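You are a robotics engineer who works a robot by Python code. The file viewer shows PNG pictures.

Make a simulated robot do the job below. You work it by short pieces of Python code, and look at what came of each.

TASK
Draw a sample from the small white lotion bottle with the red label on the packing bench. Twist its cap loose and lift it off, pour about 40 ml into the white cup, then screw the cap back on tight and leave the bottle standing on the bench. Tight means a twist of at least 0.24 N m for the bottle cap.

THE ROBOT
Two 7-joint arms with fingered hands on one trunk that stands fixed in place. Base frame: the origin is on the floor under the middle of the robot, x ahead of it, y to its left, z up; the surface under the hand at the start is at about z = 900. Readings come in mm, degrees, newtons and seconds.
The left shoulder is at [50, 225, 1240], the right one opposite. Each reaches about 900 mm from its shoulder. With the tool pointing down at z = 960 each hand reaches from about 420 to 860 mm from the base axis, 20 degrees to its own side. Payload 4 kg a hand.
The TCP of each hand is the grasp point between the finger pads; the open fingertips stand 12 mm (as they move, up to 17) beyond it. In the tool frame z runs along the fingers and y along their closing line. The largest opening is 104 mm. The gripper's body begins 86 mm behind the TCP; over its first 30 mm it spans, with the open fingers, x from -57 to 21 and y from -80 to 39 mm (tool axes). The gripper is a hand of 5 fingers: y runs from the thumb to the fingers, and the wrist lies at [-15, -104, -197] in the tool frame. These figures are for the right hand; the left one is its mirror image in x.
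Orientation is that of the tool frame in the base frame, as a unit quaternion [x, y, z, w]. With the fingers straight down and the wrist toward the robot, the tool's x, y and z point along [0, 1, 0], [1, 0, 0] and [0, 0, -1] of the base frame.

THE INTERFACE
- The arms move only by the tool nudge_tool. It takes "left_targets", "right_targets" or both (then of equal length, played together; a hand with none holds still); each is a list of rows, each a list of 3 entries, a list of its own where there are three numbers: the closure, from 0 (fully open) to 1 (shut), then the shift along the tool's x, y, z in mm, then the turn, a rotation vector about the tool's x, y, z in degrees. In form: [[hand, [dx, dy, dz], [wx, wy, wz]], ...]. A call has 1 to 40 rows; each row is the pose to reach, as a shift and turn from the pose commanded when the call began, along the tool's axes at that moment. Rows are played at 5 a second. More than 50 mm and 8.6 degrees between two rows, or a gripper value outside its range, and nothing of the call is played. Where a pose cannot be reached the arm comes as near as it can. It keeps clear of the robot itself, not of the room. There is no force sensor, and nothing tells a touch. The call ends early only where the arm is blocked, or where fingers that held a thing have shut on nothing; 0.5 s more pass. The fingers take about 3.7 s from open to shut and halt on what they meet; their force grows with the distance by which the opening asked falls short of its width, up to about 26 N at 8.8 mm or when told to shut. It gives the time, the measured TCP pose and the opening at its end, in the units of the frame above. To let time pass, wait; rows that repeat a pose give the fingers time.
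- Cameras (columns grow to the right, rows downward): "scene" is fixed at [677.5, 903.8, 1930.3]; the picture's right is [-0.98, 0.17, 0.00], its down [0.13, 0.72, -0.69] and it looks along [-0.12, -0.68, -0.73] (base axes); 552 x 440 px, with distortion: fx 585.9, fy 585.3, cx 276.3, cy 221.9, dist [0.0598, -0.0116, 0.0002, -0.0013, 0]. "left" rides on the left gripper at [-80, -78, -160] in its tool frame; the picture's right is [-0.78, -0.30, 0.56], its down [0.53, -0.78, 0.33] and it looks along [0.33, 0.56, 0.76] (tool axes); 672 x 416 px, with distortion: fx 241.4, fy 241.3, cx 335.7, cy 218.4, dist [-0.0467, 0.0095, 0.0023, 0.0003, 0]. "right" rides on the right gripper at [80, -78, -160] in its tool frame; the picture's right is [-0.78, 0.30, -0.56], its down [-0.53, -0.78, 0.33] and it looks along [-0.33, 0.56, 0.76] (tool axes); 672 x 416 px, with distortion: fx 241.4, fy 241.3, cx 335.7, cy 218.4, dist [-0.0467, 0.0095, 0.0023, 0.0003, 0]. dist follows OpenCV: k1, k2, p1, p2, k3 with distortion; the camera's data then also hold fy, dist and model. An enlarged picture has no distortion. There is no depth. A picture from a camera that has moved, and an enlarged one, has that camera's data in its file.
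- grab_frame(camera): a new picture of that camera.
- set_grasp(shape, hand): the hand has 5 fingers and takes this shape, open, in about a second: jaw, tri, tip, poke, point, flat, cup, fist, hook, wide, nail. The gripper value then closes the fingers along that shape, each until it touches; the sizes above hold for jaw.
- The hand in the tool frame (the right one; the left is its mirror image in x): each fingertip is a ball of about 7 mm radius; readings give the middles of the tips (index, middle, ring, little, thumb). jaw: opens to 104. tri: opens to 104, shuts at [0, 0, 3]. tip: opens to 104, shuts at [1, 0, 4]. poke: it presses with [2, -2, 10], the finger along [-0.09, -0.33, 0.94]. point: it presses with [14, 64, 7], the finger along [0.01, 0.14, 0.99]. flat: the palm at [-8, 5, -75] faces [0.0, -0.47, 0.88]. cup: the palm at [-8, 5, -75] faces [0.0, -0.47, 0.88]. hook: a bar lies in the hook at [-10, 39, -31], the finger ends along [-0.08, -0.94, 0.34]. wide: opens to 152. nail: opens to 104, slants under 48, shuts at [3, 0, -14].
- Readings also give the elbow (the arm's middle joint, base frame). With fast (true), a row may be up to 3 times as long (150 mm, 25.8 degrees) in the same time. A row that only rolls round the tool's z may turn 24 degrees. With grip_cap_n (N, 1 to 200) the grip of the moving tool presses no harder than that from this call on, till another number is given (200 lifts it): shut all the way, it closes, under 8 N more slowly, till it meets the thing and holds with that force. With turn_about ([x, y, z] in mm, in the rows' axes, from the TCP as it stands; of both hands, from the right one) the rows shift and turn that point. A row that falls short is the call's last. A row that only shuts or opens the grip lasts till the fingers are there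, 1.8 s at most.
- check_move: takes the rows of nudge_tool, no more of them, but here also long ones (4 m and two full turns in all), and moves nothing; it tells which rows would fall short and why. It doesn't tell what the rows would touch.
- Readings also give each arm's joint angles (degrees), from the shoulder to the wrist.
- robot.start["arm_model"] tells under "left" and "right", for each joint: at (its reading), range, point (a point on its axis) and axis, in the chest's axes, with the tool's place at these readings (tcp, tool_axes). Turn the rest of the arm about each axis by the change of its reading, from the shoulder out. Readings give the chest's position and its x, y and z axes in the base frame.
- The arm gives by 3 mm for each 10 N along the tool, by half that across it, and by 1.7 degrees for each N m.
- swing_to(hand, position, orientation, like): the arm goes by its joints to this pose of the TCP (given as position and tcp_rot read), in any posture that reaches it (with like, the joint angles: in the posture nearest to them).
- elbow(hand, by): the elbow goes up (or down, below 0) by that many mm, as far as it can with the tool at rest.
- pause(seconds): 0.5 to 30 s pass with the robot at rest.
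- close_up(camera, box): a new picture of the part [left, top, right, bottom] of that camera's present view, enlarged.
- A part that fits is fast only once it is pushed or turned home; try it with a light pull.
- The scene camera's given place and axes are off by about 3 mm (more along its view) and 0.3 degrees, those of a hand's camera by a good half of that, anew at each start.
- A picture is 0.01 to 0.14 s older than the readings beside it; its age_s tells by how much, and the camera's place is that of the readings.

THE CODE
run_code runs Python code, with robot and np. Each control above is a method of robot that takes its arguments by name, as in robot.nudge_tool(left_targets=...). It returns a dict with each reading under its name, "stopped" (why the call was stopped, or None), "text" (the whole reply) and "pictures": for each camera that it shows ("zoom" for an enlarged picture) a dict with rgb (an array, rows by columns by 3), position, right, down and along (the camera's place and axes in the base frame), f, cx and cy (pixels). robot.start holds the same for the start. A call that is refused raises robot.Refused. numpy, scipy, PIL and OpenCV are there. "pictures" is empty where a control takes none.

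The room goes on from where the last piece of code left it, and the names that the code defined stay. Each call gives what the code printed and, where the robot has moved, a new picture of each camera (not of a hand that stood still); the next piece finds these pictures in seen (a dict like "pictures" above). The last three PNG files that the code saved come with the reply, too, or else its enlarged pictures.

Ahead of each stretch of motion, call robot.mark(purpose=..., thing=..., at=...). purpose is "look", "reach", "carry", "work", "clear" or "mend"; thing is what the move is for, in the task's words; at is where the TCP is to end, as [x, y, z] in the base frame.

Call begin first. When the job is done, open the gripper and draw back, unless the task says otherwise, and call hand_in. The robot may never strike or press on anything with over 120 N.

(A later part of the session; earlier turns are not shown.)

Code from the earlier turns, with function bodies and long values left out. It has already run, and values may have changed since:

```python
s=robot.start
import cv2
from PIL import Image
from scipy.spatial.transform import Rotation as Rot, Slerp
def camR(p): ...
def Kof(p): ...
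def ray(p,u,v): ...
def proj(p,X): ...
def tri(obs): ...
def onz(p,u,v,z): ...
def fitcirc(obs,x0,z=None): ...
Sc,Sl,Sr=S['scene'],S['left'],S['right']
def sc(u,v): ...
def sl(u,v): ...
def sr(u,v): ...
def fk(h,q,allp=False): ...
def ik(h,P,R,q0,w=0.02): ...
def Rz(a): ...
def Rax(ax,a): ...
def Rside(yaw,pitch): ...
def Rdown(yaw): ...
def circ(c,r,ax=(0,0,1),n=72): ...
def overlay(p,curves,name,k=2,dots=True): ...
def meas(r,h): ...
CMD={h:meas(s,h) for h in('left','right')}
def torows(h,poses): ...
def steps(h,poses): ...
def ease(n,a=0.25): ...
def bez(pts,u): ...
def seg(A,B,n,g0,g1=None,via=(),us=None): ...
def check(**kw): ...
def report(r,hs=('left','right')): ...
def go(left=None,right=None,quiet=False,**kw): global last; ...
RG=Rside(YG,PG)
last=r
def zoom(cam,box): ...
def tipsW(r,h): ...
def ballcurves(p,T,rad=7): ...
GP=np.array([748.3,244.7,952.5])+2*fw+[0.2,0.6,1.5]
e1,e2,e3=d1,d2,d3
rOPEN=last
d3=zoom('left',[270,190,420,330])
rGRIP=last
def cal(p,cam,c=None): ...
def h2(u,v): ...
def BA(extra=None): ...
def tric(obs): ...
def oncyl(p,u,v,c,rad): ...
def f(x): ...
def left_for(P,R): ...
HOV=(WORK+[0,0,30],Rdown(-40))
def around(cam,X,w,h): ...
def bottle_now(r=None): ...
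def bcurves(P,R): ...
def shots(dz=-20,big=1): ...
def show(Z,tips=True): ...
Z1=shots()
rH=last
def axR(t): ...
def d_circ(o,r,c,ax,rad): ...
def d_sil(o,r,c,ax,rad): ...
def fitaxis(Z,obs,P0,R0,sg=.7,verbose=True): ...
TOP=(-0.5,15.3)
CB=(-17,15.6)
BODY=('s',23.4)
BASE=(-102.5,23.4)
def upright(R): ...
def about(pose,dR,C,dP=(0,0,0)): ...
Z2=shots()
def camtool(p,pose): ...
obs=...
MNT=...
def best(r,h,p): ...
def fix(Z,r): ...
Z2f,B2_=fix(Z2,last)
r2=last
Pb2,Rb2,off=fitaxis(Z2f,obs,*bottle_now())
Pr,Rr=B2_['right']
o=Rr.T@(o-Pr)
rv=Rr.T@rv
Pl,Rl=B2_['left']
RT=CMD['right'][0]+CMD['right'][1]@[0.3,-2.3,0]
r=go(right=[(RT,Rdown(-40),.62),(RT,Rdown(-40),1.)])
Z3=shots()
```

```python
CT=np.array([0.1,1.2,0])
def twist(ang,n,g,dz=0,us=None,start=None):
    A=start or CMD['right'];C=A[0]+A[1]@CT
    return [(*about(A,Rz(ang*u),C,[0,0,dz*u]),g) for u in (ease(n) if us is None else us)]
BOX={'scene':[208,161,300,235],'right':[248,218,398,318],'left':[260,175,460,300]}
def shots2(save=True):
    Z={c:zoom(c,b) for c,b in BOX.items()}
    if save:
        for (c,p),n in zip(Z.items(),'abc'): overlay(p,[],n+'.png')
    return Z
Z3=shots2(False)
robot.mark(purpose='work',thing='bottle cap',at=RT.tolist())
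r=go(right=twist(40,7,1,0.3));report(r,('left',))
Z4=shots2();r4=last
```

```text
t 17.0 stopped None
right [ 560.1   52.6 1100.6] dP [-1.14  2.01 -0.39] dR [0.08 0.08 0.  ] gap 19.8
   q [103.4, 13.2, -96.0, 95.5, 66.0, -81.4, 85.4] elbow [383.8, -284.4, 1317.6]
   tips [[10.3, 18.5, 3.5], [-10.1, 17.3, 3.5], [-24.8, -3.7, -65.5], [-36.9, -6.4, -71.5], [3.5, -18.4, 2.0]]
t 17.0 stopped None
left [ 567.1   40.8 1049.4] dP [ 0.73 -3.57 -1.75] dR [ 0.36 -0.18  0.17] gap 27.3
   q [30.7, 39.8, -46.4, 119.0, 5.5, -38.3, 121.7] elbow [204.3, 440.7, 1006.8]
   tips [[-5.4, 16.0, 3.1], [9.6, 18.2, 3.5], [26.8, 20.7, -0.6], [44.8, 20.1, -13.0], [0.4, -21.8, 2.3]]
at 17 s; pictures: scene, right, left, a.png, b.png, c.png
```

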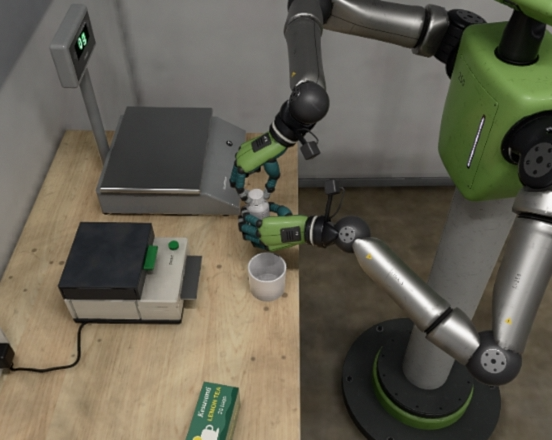

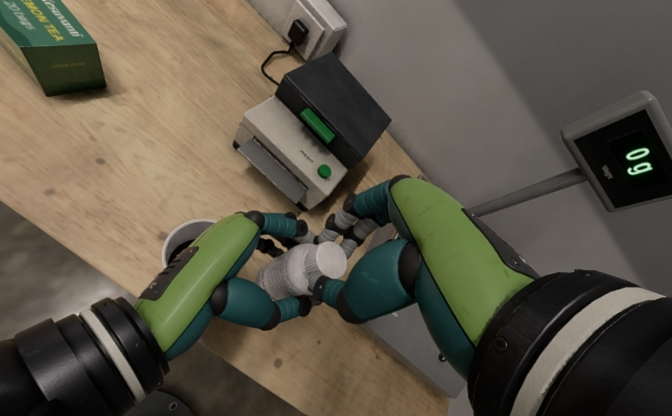

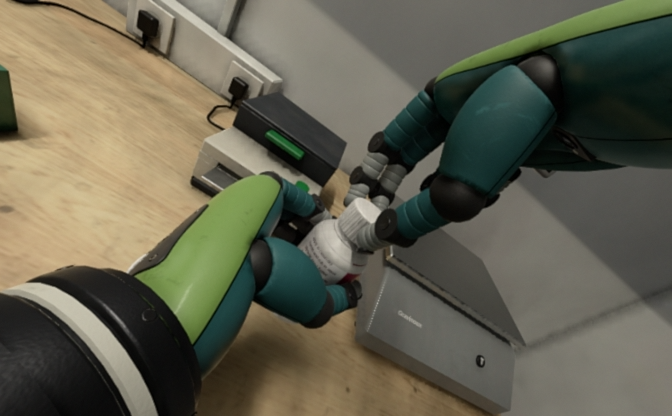

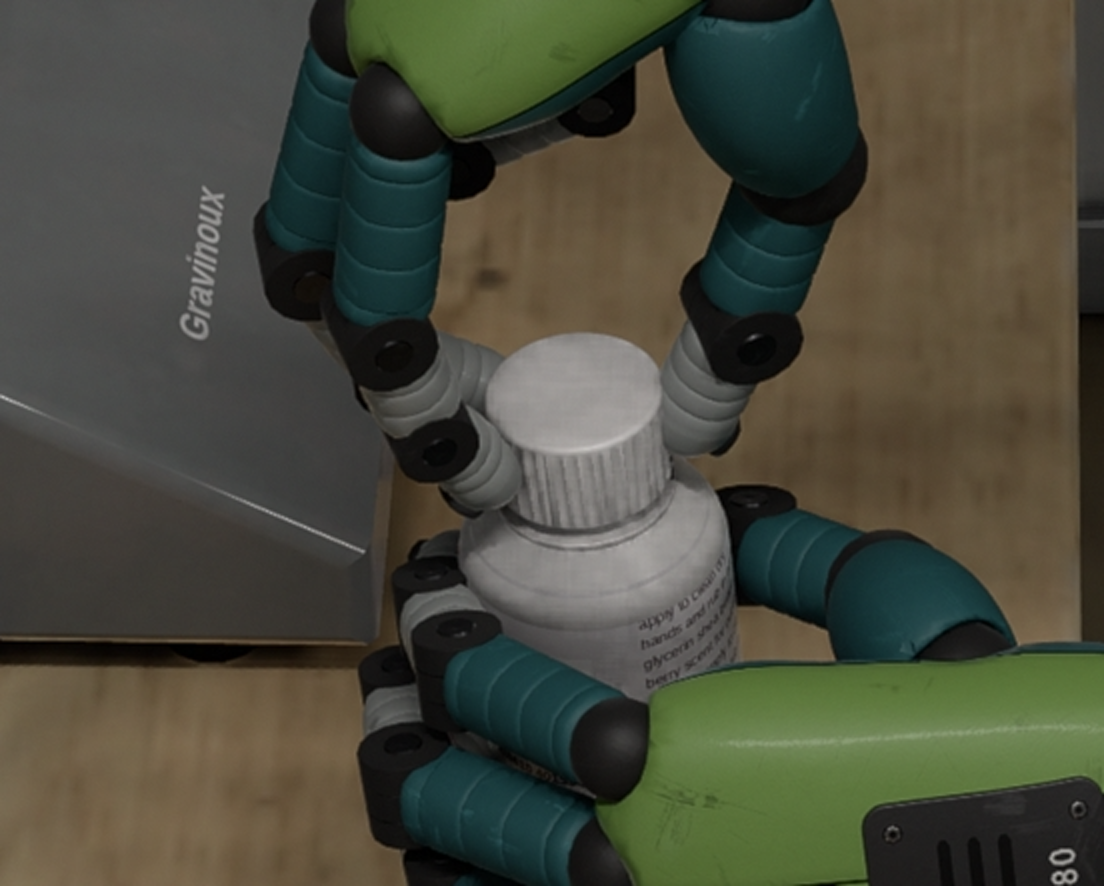

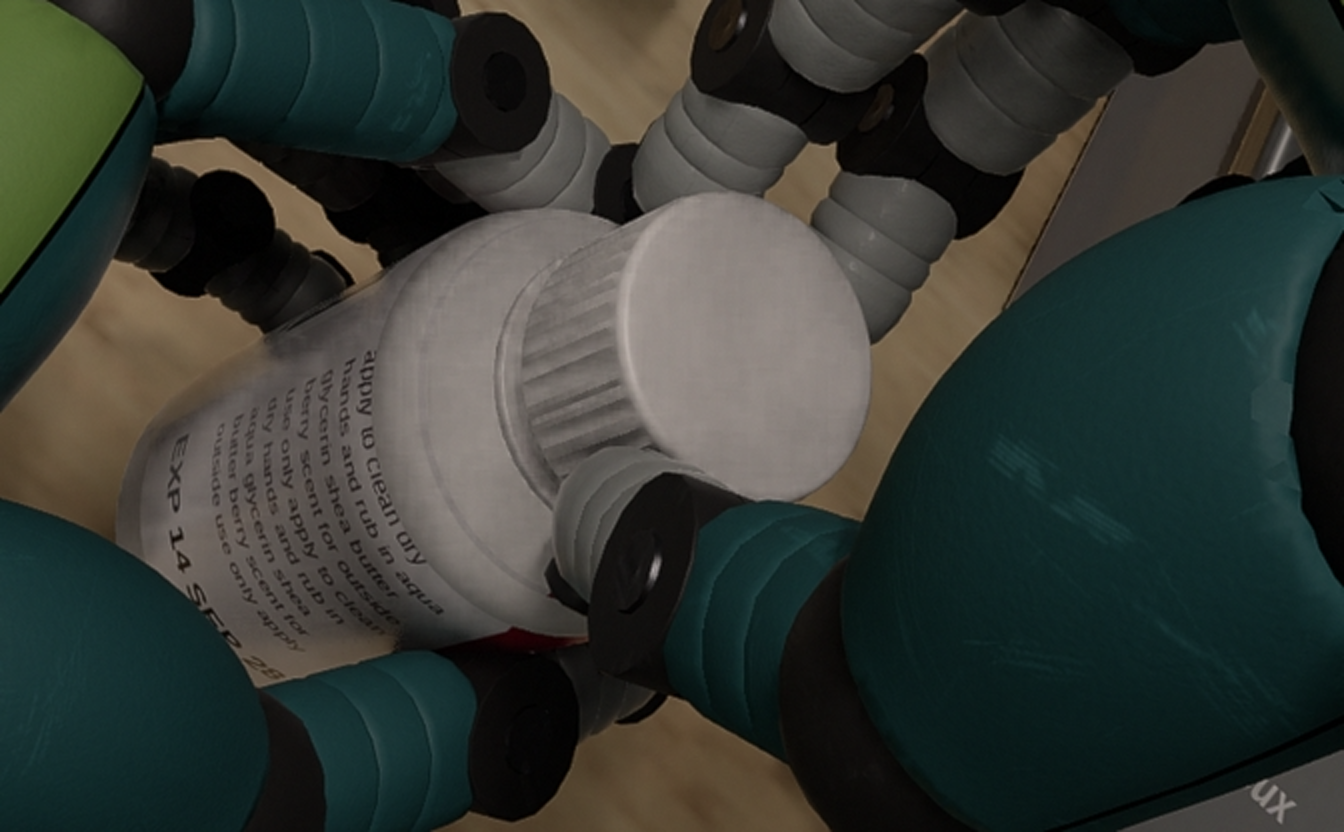

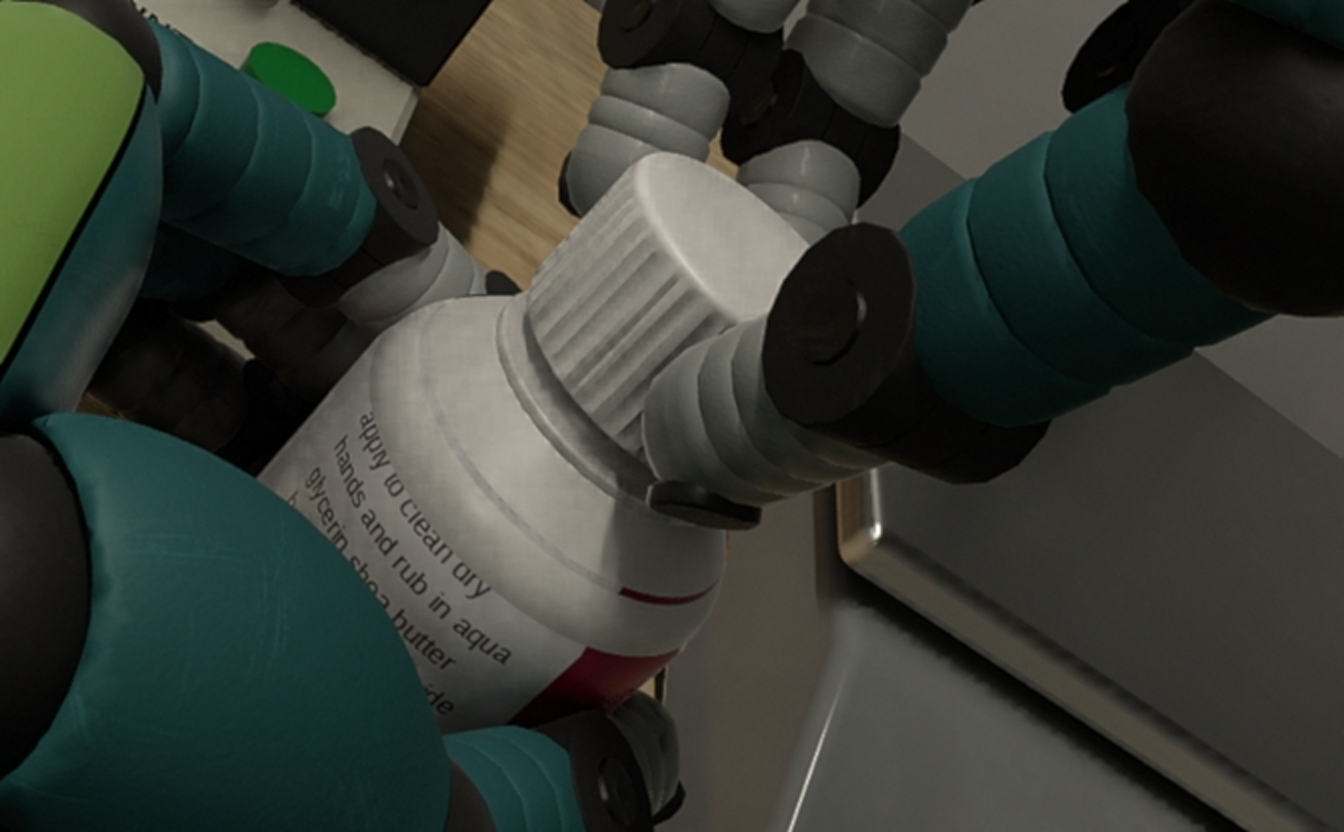

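```python
Z4f,B4=fix(Z4,last)
for h in B4: print(h,B4[h][0],B4[h][0]-CMD[h][0],np.degrees(Rot.from_matrix(B4[h][1]@CMD[h][1].T).as_rotvec()))
obs={'scene':[(TOP,[(485,398),(664,388),(582,332),(570,454)]),(BODY,[(730,540),(744,650)]),(CB,[(585,529)])],
'right':[(TOP,[(616,330),(872,365),(730,191),(770,502)]),(CB,[(523,380)]),(BODY,[(200,378),(350,290)]),(BASE,[(117,520)])],
'left':[(TOP,[(662,152),(635,180),(700,285),(770,207)]),(BODY,[(265,470),(350,365)]),(CB,[(580,400)])]}
Pb4,Rb4,off=fitaxis(Z4f,obs,*bottle_now())
for h in B4:
    P,R=B4[h];print(h,R.T@(Pb4-P),R.T@Rb4[:,2])
    for t in P+np.array(last[h+'_fingertips'])@R.T:
        d=t-Pb4;a=d@Rb4[:,2];rad=d-a*Rb4[:,2];print('   along',round(a,1),'r',round(np.linalg.norm(rad),1),R.T@rad)
print('before')
P,R=B2_['left']
for t in P+np.array(r2['left_fingertips'])@R.T:
    d=t-Pb2;a=d@Rb2[:,2];rad=d-a*Rb2[:,2];print('   along',round(a,1),'r',round(np.linalg.norm(rad),1),R.T@rad)
```

```text
right [ 560.29   52.96 1100.75] [-0.95  2.37 -0.24] [ 0.08  0.18 -0.01]
left [ 566.92   41.73 1050.56] [ 0.54 -2.64 -0.6 ] [ 0.39 -0.2   0.21]
P [ 562.8    54.11 1104.81] axis deg [ 4.17 -2.42] off {'scene': array([ 0.33, -0.16,  0.14]), 'right': array([-0.17,  0.6 , -0.48]), 'left': array([-0.14, -0.34,  0.28])} 
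res mm [ 0.   0.1 -0.1  0.1 -0.1  0.1 -0.3 -0.1  0.1  0.2  0.1  0.1 -0.1  0.1 -0.   0.2  0.1 -0.  -0.3 -0.1  0.2 -0.1]
right [ 1.16  2.49 -4.07] [-0.04  0.07 -1.  ]
   along -6.8 r 18.7 [ 8.86 16.48  0.79]
   along -6.1 r 19.2 [-11.51  15.23   1.53]
   along 61.9 r 25.7 [-23.43 -10.5    0.23]
   along 68.2 r 37.8 [-35.28 -13.63   0.5 ]
   along -7.6 r 20.5 [  2.03 -20.36  -1.5 ]
left [-48.07   3.86 -28.08] [-0.97  0.11 -0.22]
   along -47.0 r 27.1 [-2.86 17.17 20.73]
   along -61.4 r 27.6 [-1.8  20.91 17.93]
   along -76.9 r 27.1 [ 0.39 25.07 10.39]
   along -91.6 r 26.9 [ 4.09 26.04 -5.29]
   along -56.5 r 27.2 [ -6.26 -19.62  17.82]
before
   along -49.7 r 26.2 [-2.57 23.07 12.07]
   along -66.0 r 27.3 [-1.06 26.25  7.45]
   along -79.7 r 27.7 [ 1.55 27.63 -1.16]
   along -91.4 r 28.2 [  5.84  22.11 -16.48]
   along -57.8 r 26.9 [ -3.72 -25.09   8.87]
at 17 s; pictures: none, as the robot has not moved
```

```python
RL2=Rside(-68,7);LP=np.array([562.6,51.5,1055.5])-3*RL2[:,2]
robot.mark(purpose='mend',thing='lotion bottle',at=LP.tolist())
A=CMD['left']
pl=[(*A,.62)]+seg(A,(LP,RL2),7,.48)
pr=[(*CMD['right'],1)]*3+twist(-40,5,1,-.3,us=np.linspace(.2,1,5))
print(steps('left',pl),steps('right',pr))
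r=go(left=pl,right=pr)
Z5=shots2();r5=last
```

```text
[2.  1.7] [0.2 8. ]
t 19.7 stopped None
left [ 561.8   54.5 1054.3] dP [ 0.32  0.24 -1.57] dR [0.23 0.07 0.3 ] gap 54.1
   q [22.9, 38.9, -40.0, 118.2, 3.0, -28.9, 127.1] elbow [171.9, 435.2, 989.3]
   tips [[-5.9, 32.9, 3.6], [10.7, 34.1, 4.2], [27.5, 33.6, 0.3], [42.0, 37.6, -12.3], [0.5, -35.5, 3.1]]
right [ 561.4   51.1 1100.2] dP [-0.06 -0.28 -0.49] dR [ 0.15 -0.06 -0.35] gap 19.7
   q [103.9, 1.4, -97.6, 82.1, 72.3, -102.8, 117.2] elbow [391.5, -210.9, 1324.6]
   tips [[9.1, 16.3, 4.3], [-8.0, 17.6, 2.9], [-24.8, -3.7, -65.5], [-36.9, -6.4, -71.5], [0.2, -19.0, 3.3]]
at 20 s; pictures: scene, right, left, a.png, b.png, c.png
```

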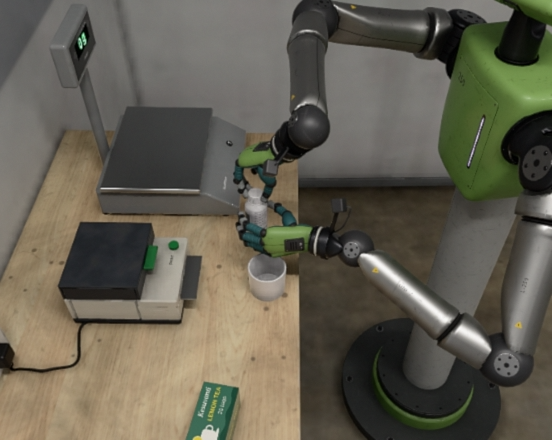

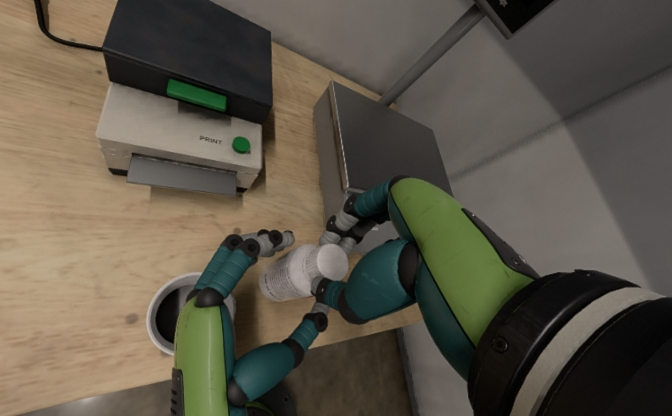

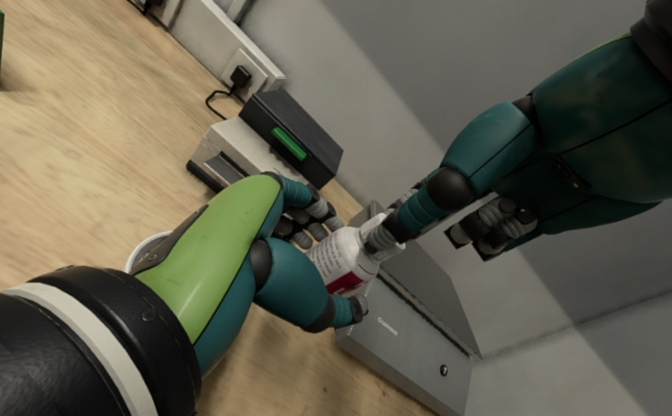

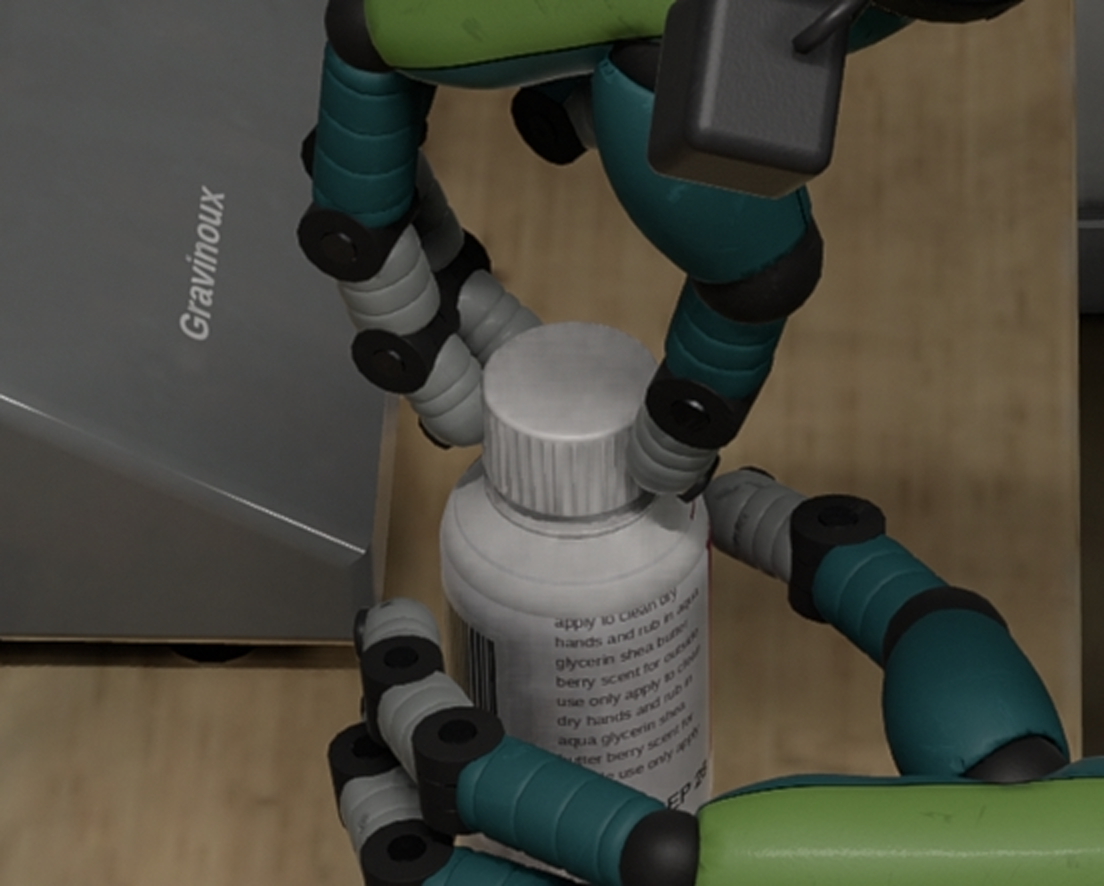

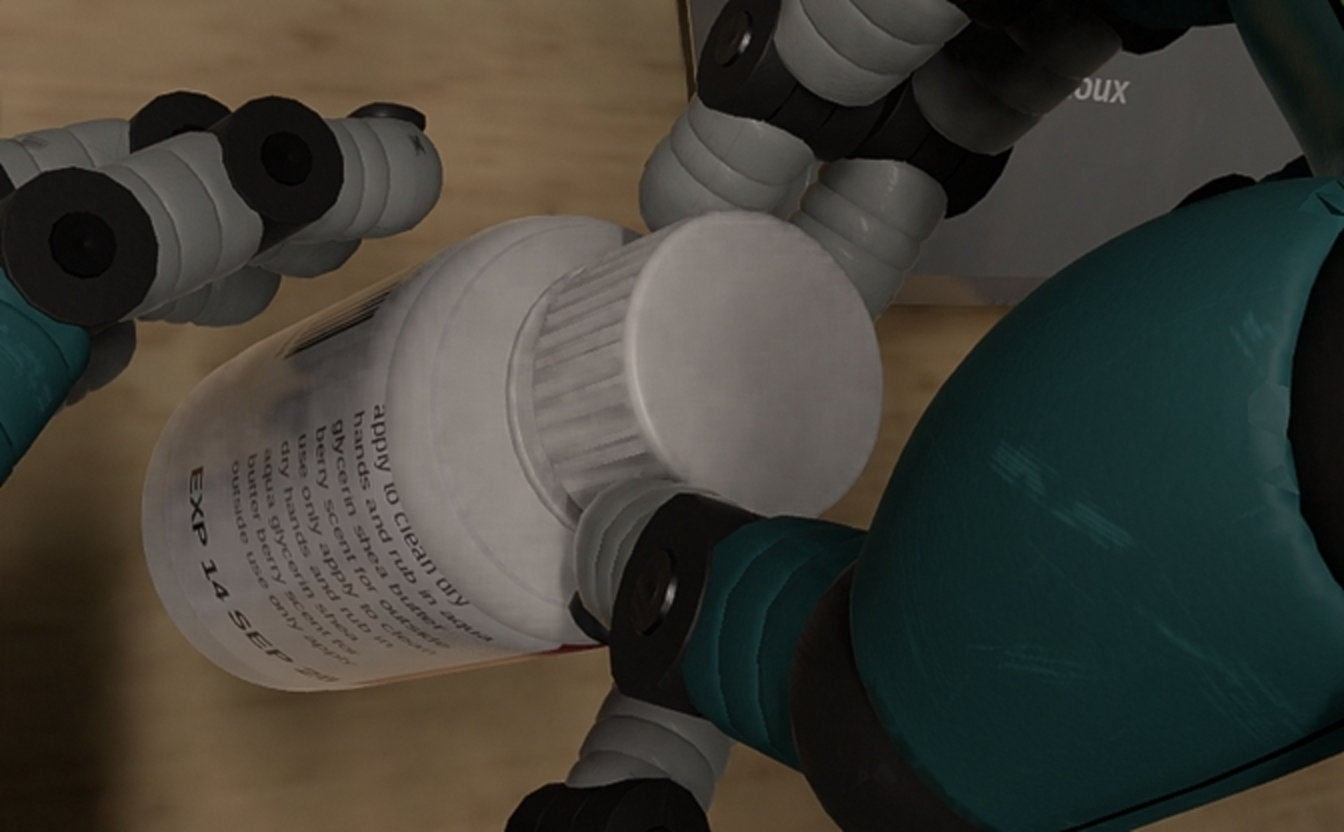

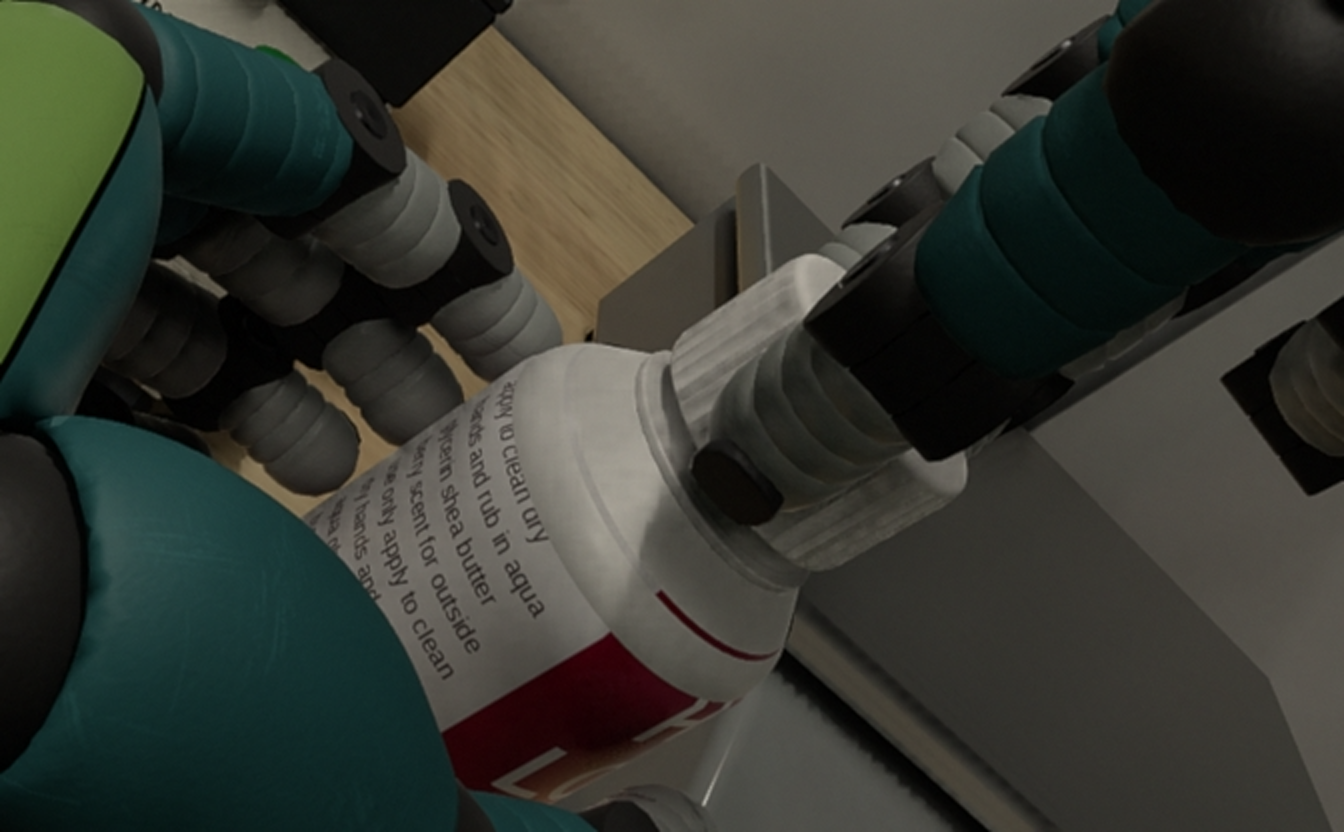

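```python
Z5f,B5=fix(Z5,last)
def devs(B):
    for h in B: print(h,B[h][0],B[h][0]-CMD[h][0],np.degrees(Rot.from_matrix(B[h][1]@CMD[h][1].T).as_rotvec()))
devs(B5)
obs={'scene':[(TOP,[(481,384),(572,322),(572,442)]),(BODY,[(440,545),(455,680),(711,600),(715,780)]),(CB,[(570,518)])],
'right':[(TOP,[(622,345),(882,385),(745,210),(835,502)]),(CB,[(531,400)]),(BODY,[(230,360),(390,277),(400,682),(560,654)]),(BASE,[(141,515),(200,648)])],
'left':[(TOP,[(815,253),(967,480)]),(BODY,[(315,510),(470,396),(630,782),(720,720)]),(CB,[(672,360),(815,572)])]}
Pb5,Rb5,off=fitaxis(Z5f,obs,Pb2,Rb2)
def rel(t,Pb,Rb,R):
    d=t-Pb;a=d@Rb[:,2];rad=d-a*Rb[:,2];print('   along',round(a,1),'r',round(np.linalg.norm(rad),1),R.T@rad)
P,R=B5['left']
print(R.T@(Pb5-P),R.T@Rb5[:,2])
for t in P+np.array(last['left_fingertips'])@R.T: rel(t,Pb5,Rb5,R)
for n,o in(('idx',[('scene',402,634),('right',380,174),('left',510,333)]),('thumb',[('scene',748,515),('right',672,735),('left',645,855)]),('mid',[('right',305,222),('left',410,393)]),('ring',[('right',229,275),('left',310,445)])):
    X,e=tric([(c,Z5f[c],*h2(u,v)) for c,u,v in o]);print(n,e,R.T@(X-P));rel(X,Pb5,Rb5,R)
```

```text
right [ 561.57   50.85 1100.36] [ 0.11 -0.54 -0.33] [ 0.16 -0.04 -0.27]
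left [ 561.85   54.53 1055.12] [ 0.36  0.27 -0.75] [0.15 0.05 0.2 ]
P [ 562.45   50.68 1104.34] axis deg [-0.35 -2.36] off {'scene': array([ 0.58, -0.07,  0.05]), 'right': array([ 0.03, -0.11, -0.27]), 'left': array([-0.65,  0.18,  0.22])} 
res mm [-0.1 -0.2  0.1  0.3 -1.2 -0.2  0.1 -0.3  0.   0.   0.3 -0.1  0.  -0.  -0.  -0.1 -0.1 -0.3  0.4 -0.1  0.1  0.1  0.3  1.3  0.1  0.1 -0.1]
[-49.31  -0.88  -2.37] [-1.   -0.02 -0.09]
   along -44.5 r 32.9 [-0.87 32.85  2.02]
   along -61.1 r 33.7 [-0.81 33.7   1.14]
   along -77.4 r 33.1 [-0.32 32.86 -4.21]
   along -90.9 r 40.8 [  0.84  36.58 -18.01]
   along -49.4 r 35.7 [  0.65 -35.65   1.08]
idx [0.2, 0.2, 0.1] [-6.39 34.38  3.77]
   along -44.0 r 34.4 [-0.92 34.34  2.23]
thumb [2.3, 2.1, 0.3] [ -2.32 -34.79  -1.52]
   along -46.2 r 35.0 [  1.02 -34.88  -3.25]
mid [0.3, 0.3] [10.02 34.5   2.6 ]
   along -60.3 r 34.1 [-0.68 34.11 -0.39]
ring [0.4, 0.4] [25.57 34.36 -0.48]
   along -75.5 r 34.0 [-0.28 33.66 -4.81]
at 20 s; pictures: none, as the robot has not moved
```

```python
r=go(left=[(*CMD['left'],1.)]);report(r,('right',))
Z6=shots2(False);r6=last;Z6f,B6=fix(Z6,last);devs(B6)
robot.mark(purpose='work',thing='bottle cap',at=RT.tolist())
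r=go(right=twist(25,5,1,0.2));report(r,('left',))
Z7=shots2(False);r7=last;Z7f,B7=fix(Z7,last);devs(B7)
def pair(Za,Zb):
    for c,n in zip(Za,'abc'): Image.fromarray(np.hstack([Za[c]['rgb'],Zb[c]['rgb']])).save(n+'.png')
pair(Z6,Z7)
```

```text
t 21.2 stopped None
left [ 561.5   54.4 1054.4] dP [ 0.02  0.14 -1.47] dR [ 0.25 -0.04  0.18] gap 34.1
   q [22.9, 38.9, -40.0, 118.2, 2.9, -28.8, 127.1] elbow [171.9, 435.2, 989.3]
   tips [[-4.2, 24.7, 3.5], [11.3, 25.7, 5.1], [27.9, 27.4, -0.2], [42.4, 22.8, -12.5], [0.2, -27.6, 3.7]]
t 21.2 stopped None
right [ 561.8   51.3 1100.2] dP [ 0.34 -0.08 -0.49] dR [ 0.15 -0.06 -0.1 ] gap 19.7
   q [103.9, 1.4, -97.6, 82.1, 72.2, -102.6, 116.9] elbow [389.4, -214.5, 1321.4]
   tips [[9.1, 16.3, 4.3], [-8.0, 17.6, 2.9], [-24.8, -3.7, -65.5], [-36.9, -6.4, -71.5], [0.2, -19.0, 3.3]]
right [ 561.63   50.93 1100.42] [ 0.18 -0.45 -0.26] [ 0.17 -0.05 -0.01]
left [ 561.61   54.42 1055.35] [ 0.13  0.16 -0.52] [ 0.18 -0.08  0.12]
t 22.7 stopped None
right [ 561.    49.5 1100.6] dP [-0.26 -1.4  -0.29] dR [-0.25 -0.05 -0.69] gap 19.7
   q [104.7, 8.5, -97.6, 91.7, 67.7, -89.9, 98.9] elbow [386.6, -259.4, 1326.9]
   tips [[8.5, 20.9, 3.6], [-9.7, 16.8, 2.8], [-24.8, -3.7, -65.5], [-36.9, -6.4, -71.5], [8.6, -18.3, 2.7]]
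t 22.7 stopped None
left [ 562.1   55.8 1056.1] dP [0.62 1.54 0.23] dR [ 0.15 -0.09  0.66] gap 33.2
   q [22.6, 38.7, -39.6, 118.4, 2.5, -29.3, 127.2] elbow [168.1, 433.4, 986.7]
   tips [[-4.2, 24.7, 3.5], [11.3, 25.7, 5.1], [28.6, 26.2, -0.2], [42.4, 22.8, -12.5], [-0.6, -27.9, 2.5]]
right [ 560.86   50.41 1101.28] [-0.4  -0.49  0.39] [-0.2  -0.02 -0.59]
left [ 561.61   55.62 1055.95] [0.12 1.36 0.08] [ 0.15 -0.06  0.64]
at 23 s; pictures: scene, right, left, a.png, b.png, c.png
```

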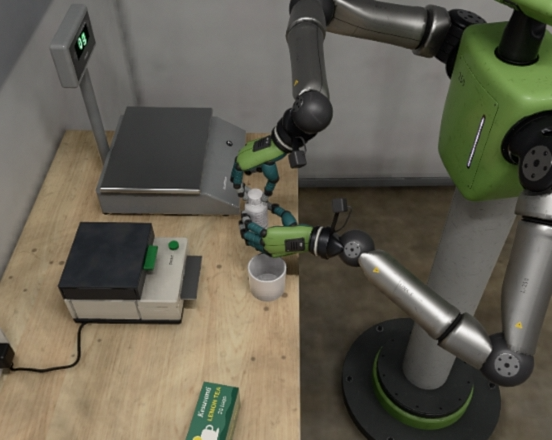

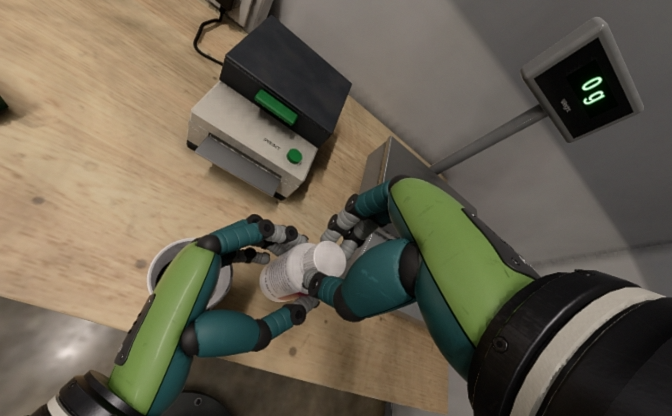

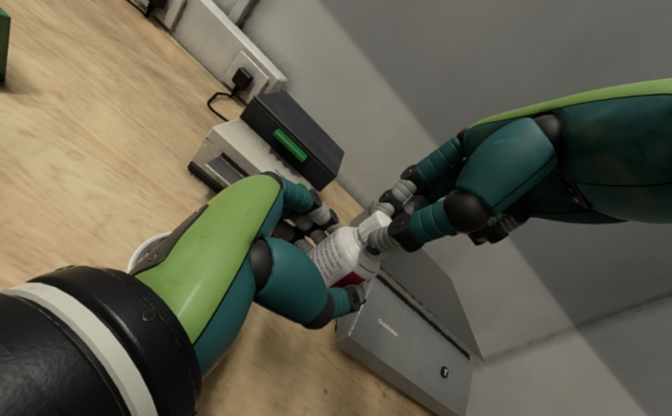

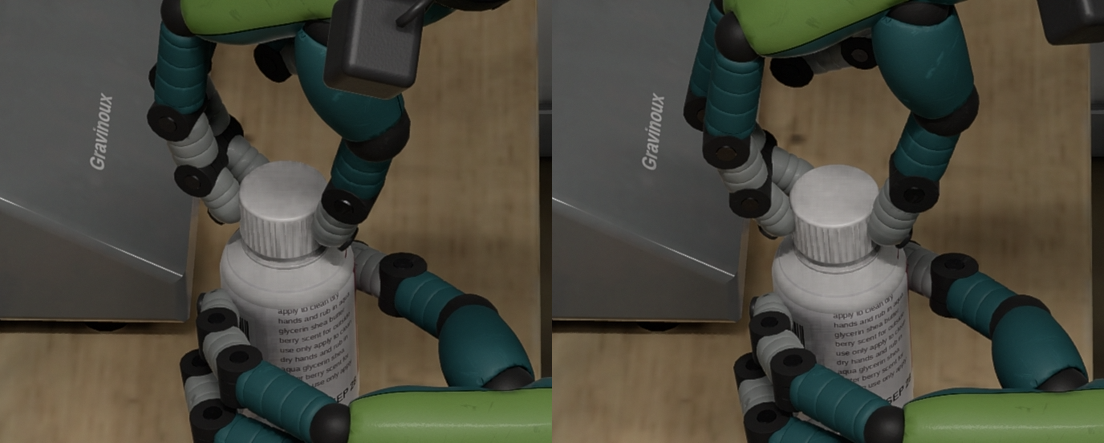

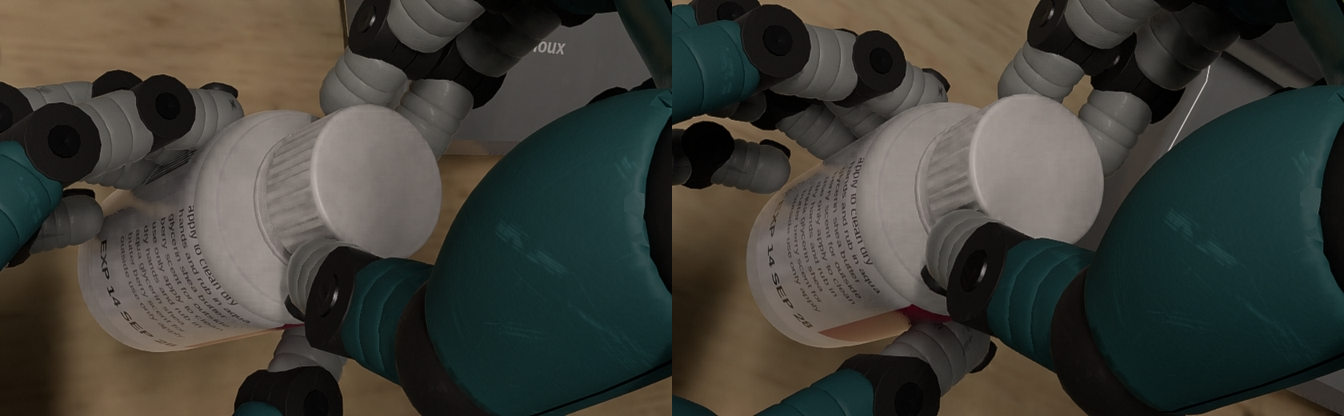

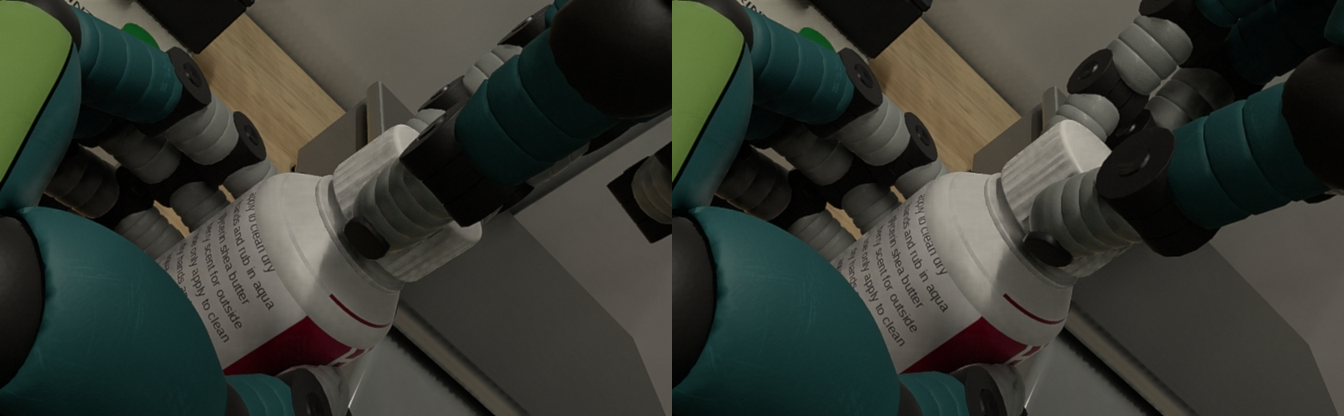

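```python
r=go(right=twist(20,4,1,0.2));report(r,('left',))
Z8=shots2(False);r8=last;Z8f,B8=fix(Z8,last);devs(B8)
pair(Z7,Z8)
```

```text
t 24.1 stopped None
right [ 561.3   49.9 1100.7] dP [ 0.04 -0.58 -0.39] dR [-0.08 -0.08 -0.87] gap 19.7
   q [103.2, 14.7, -95.9, 96.3, 65.8, -78.8, 81.3] elbow [384.0, -295.0, 1319.3]
   tips [[9.3, 21.1, 3.4], [-9.0, 15.5, 3.5], [-24.8, -3.7, -65.5], [-36.9, -6.4, -71.5], [2.4, -18.2, 2.9]]
t 24.1 stopped None
left [ 562.    56.1 1055.2] dP [ 0.52  1.84 -0.67] dR [ 0.21 -0.04  1.06] gap 32.8
   q [22.4, 38.5, -39.4, 118.5, 2.2, -29.8, 127.3] elbow [170.5, 431.3, 986.8]
   tips [[-4.2, 24.7, 3.5], [10.5, 25.0, 3.1], [28.2, 24.5, -0.1], [42.4, 22.8, -12.5], [-0.6, -27.9, 2.5]]
right [ 561.63   49.86 1101.39] [ 0.38 -0.62  0.3 ] [-0.04 -0.06 -0.78]
left [ 562.39   55.66 1055.36] [ 0.91  1.4  -0.5 ] [0.16 0.02 1.04]
at 24 s; pictures: scene, right, a.png, b.png, c.png
```

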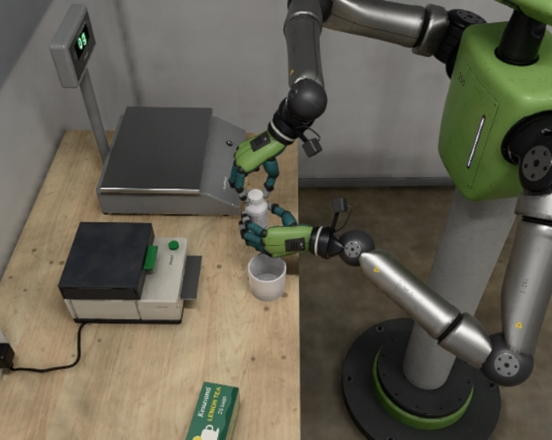

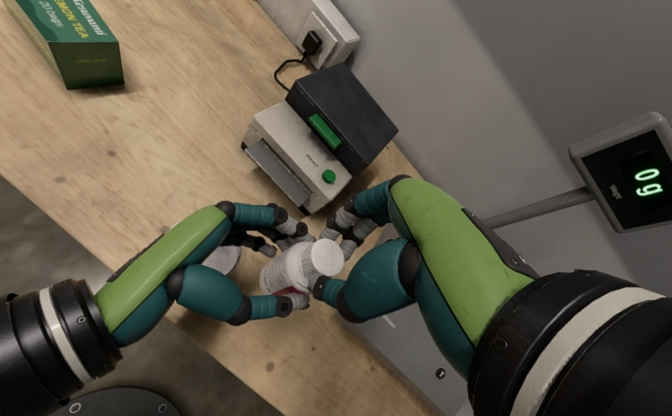

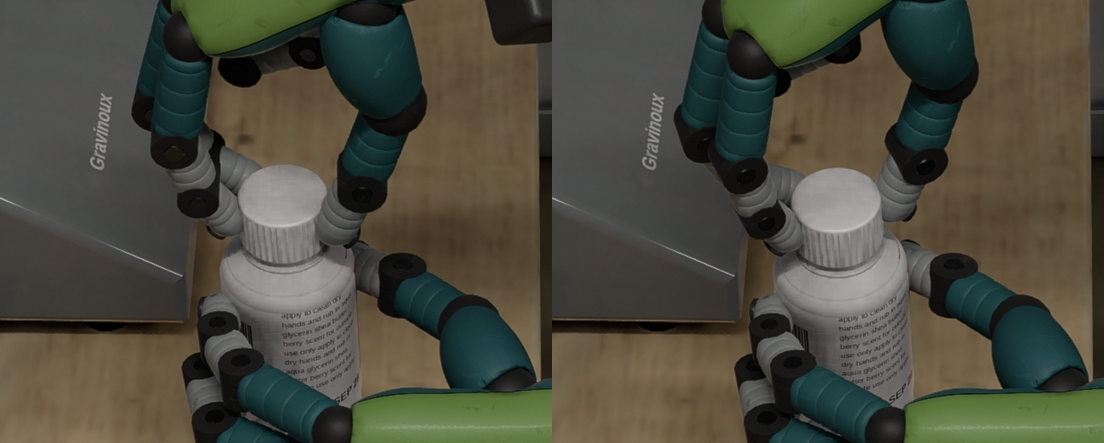

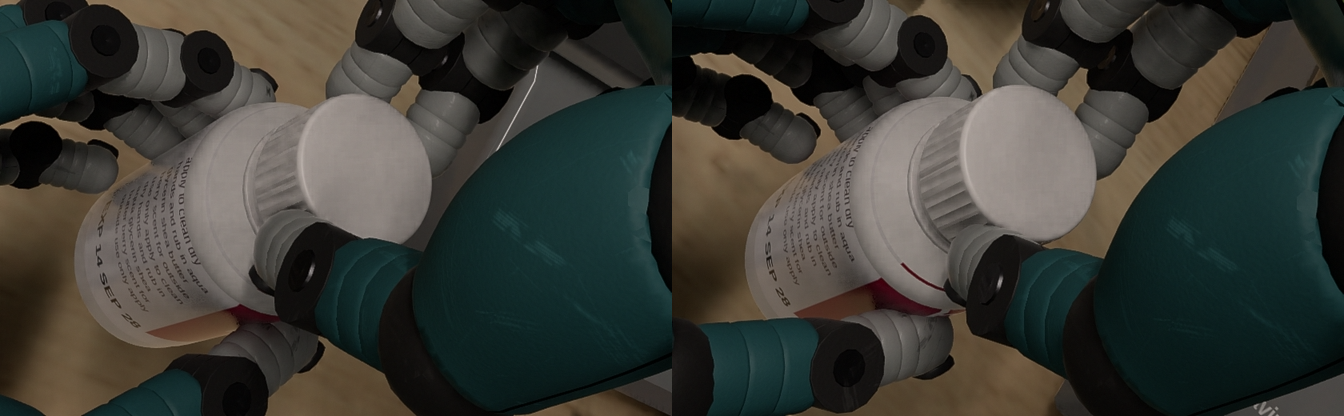

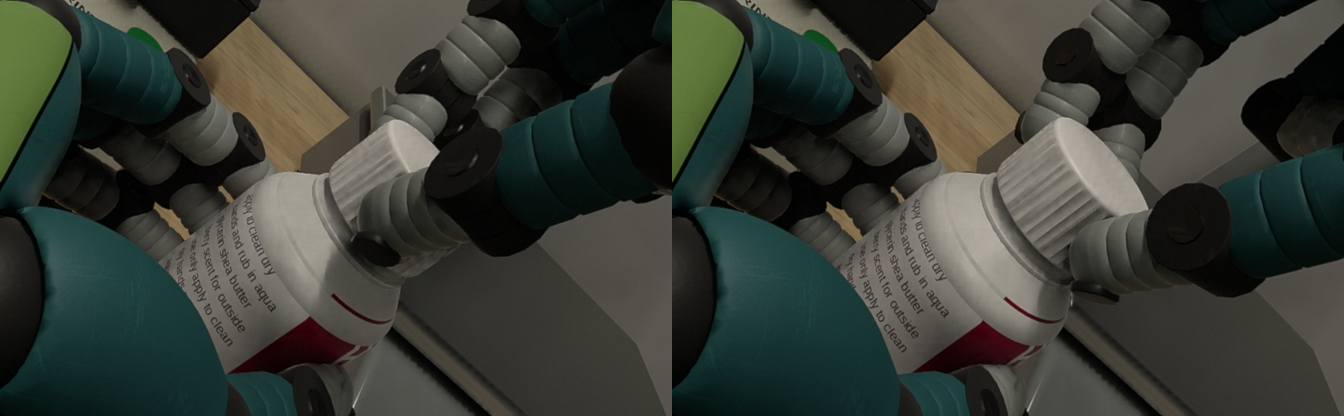

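```python
def rect_top(p,uv,ztop,size=400,rad=18):
    q=cal(p,'right');C=onz(q,*uv,ztop)
    g=np.linspace(-rad,rad,size);X,Y=np.meshgrid(g,-g)
    W=np.c_[C[0]+X.ravel(),C[1]+Y.ravel(),np.full(X.size,ztop)]
    m=proj(q,W).reshape(size,size,2).astype(np.float32)
    im=cv2.remap(p['rgb'].astype(np.float32).mean(2),m[...,0],m[...,1],cv2.INTER_CUBIC)
    mask=(X**2+Y**2<13.5**2).astype(np.float32)
    lo=cv2.GaussianBlur(im*mask,(0,0),30)/np.maximum(cv2.GaussianBlur(mask,(0,0),30),1e-3)
    hi=cv2.GaussianBlur((im-lo)*mask,(0,0),3)
    return np.clip(128+hi*35,0,255).astype(np.uint8)
Image.fromarray(np.hstack([rect_top(Z6f['right'],(376,183),1104.3),rect_top(Z7f['right'],(364,172),1104.6),rect_top(Z8f['right'],(356,163),1104.6)])).save('a.png')
zl=zoom('left',[345,200,425,270]);overlay(zl,[],'b.png')
zr=zoom('right',[285,225,365,300]);overlay(zr,[],'c.png')
```

```text
at 24 s; pictures: a.png, b.png, c.png
```

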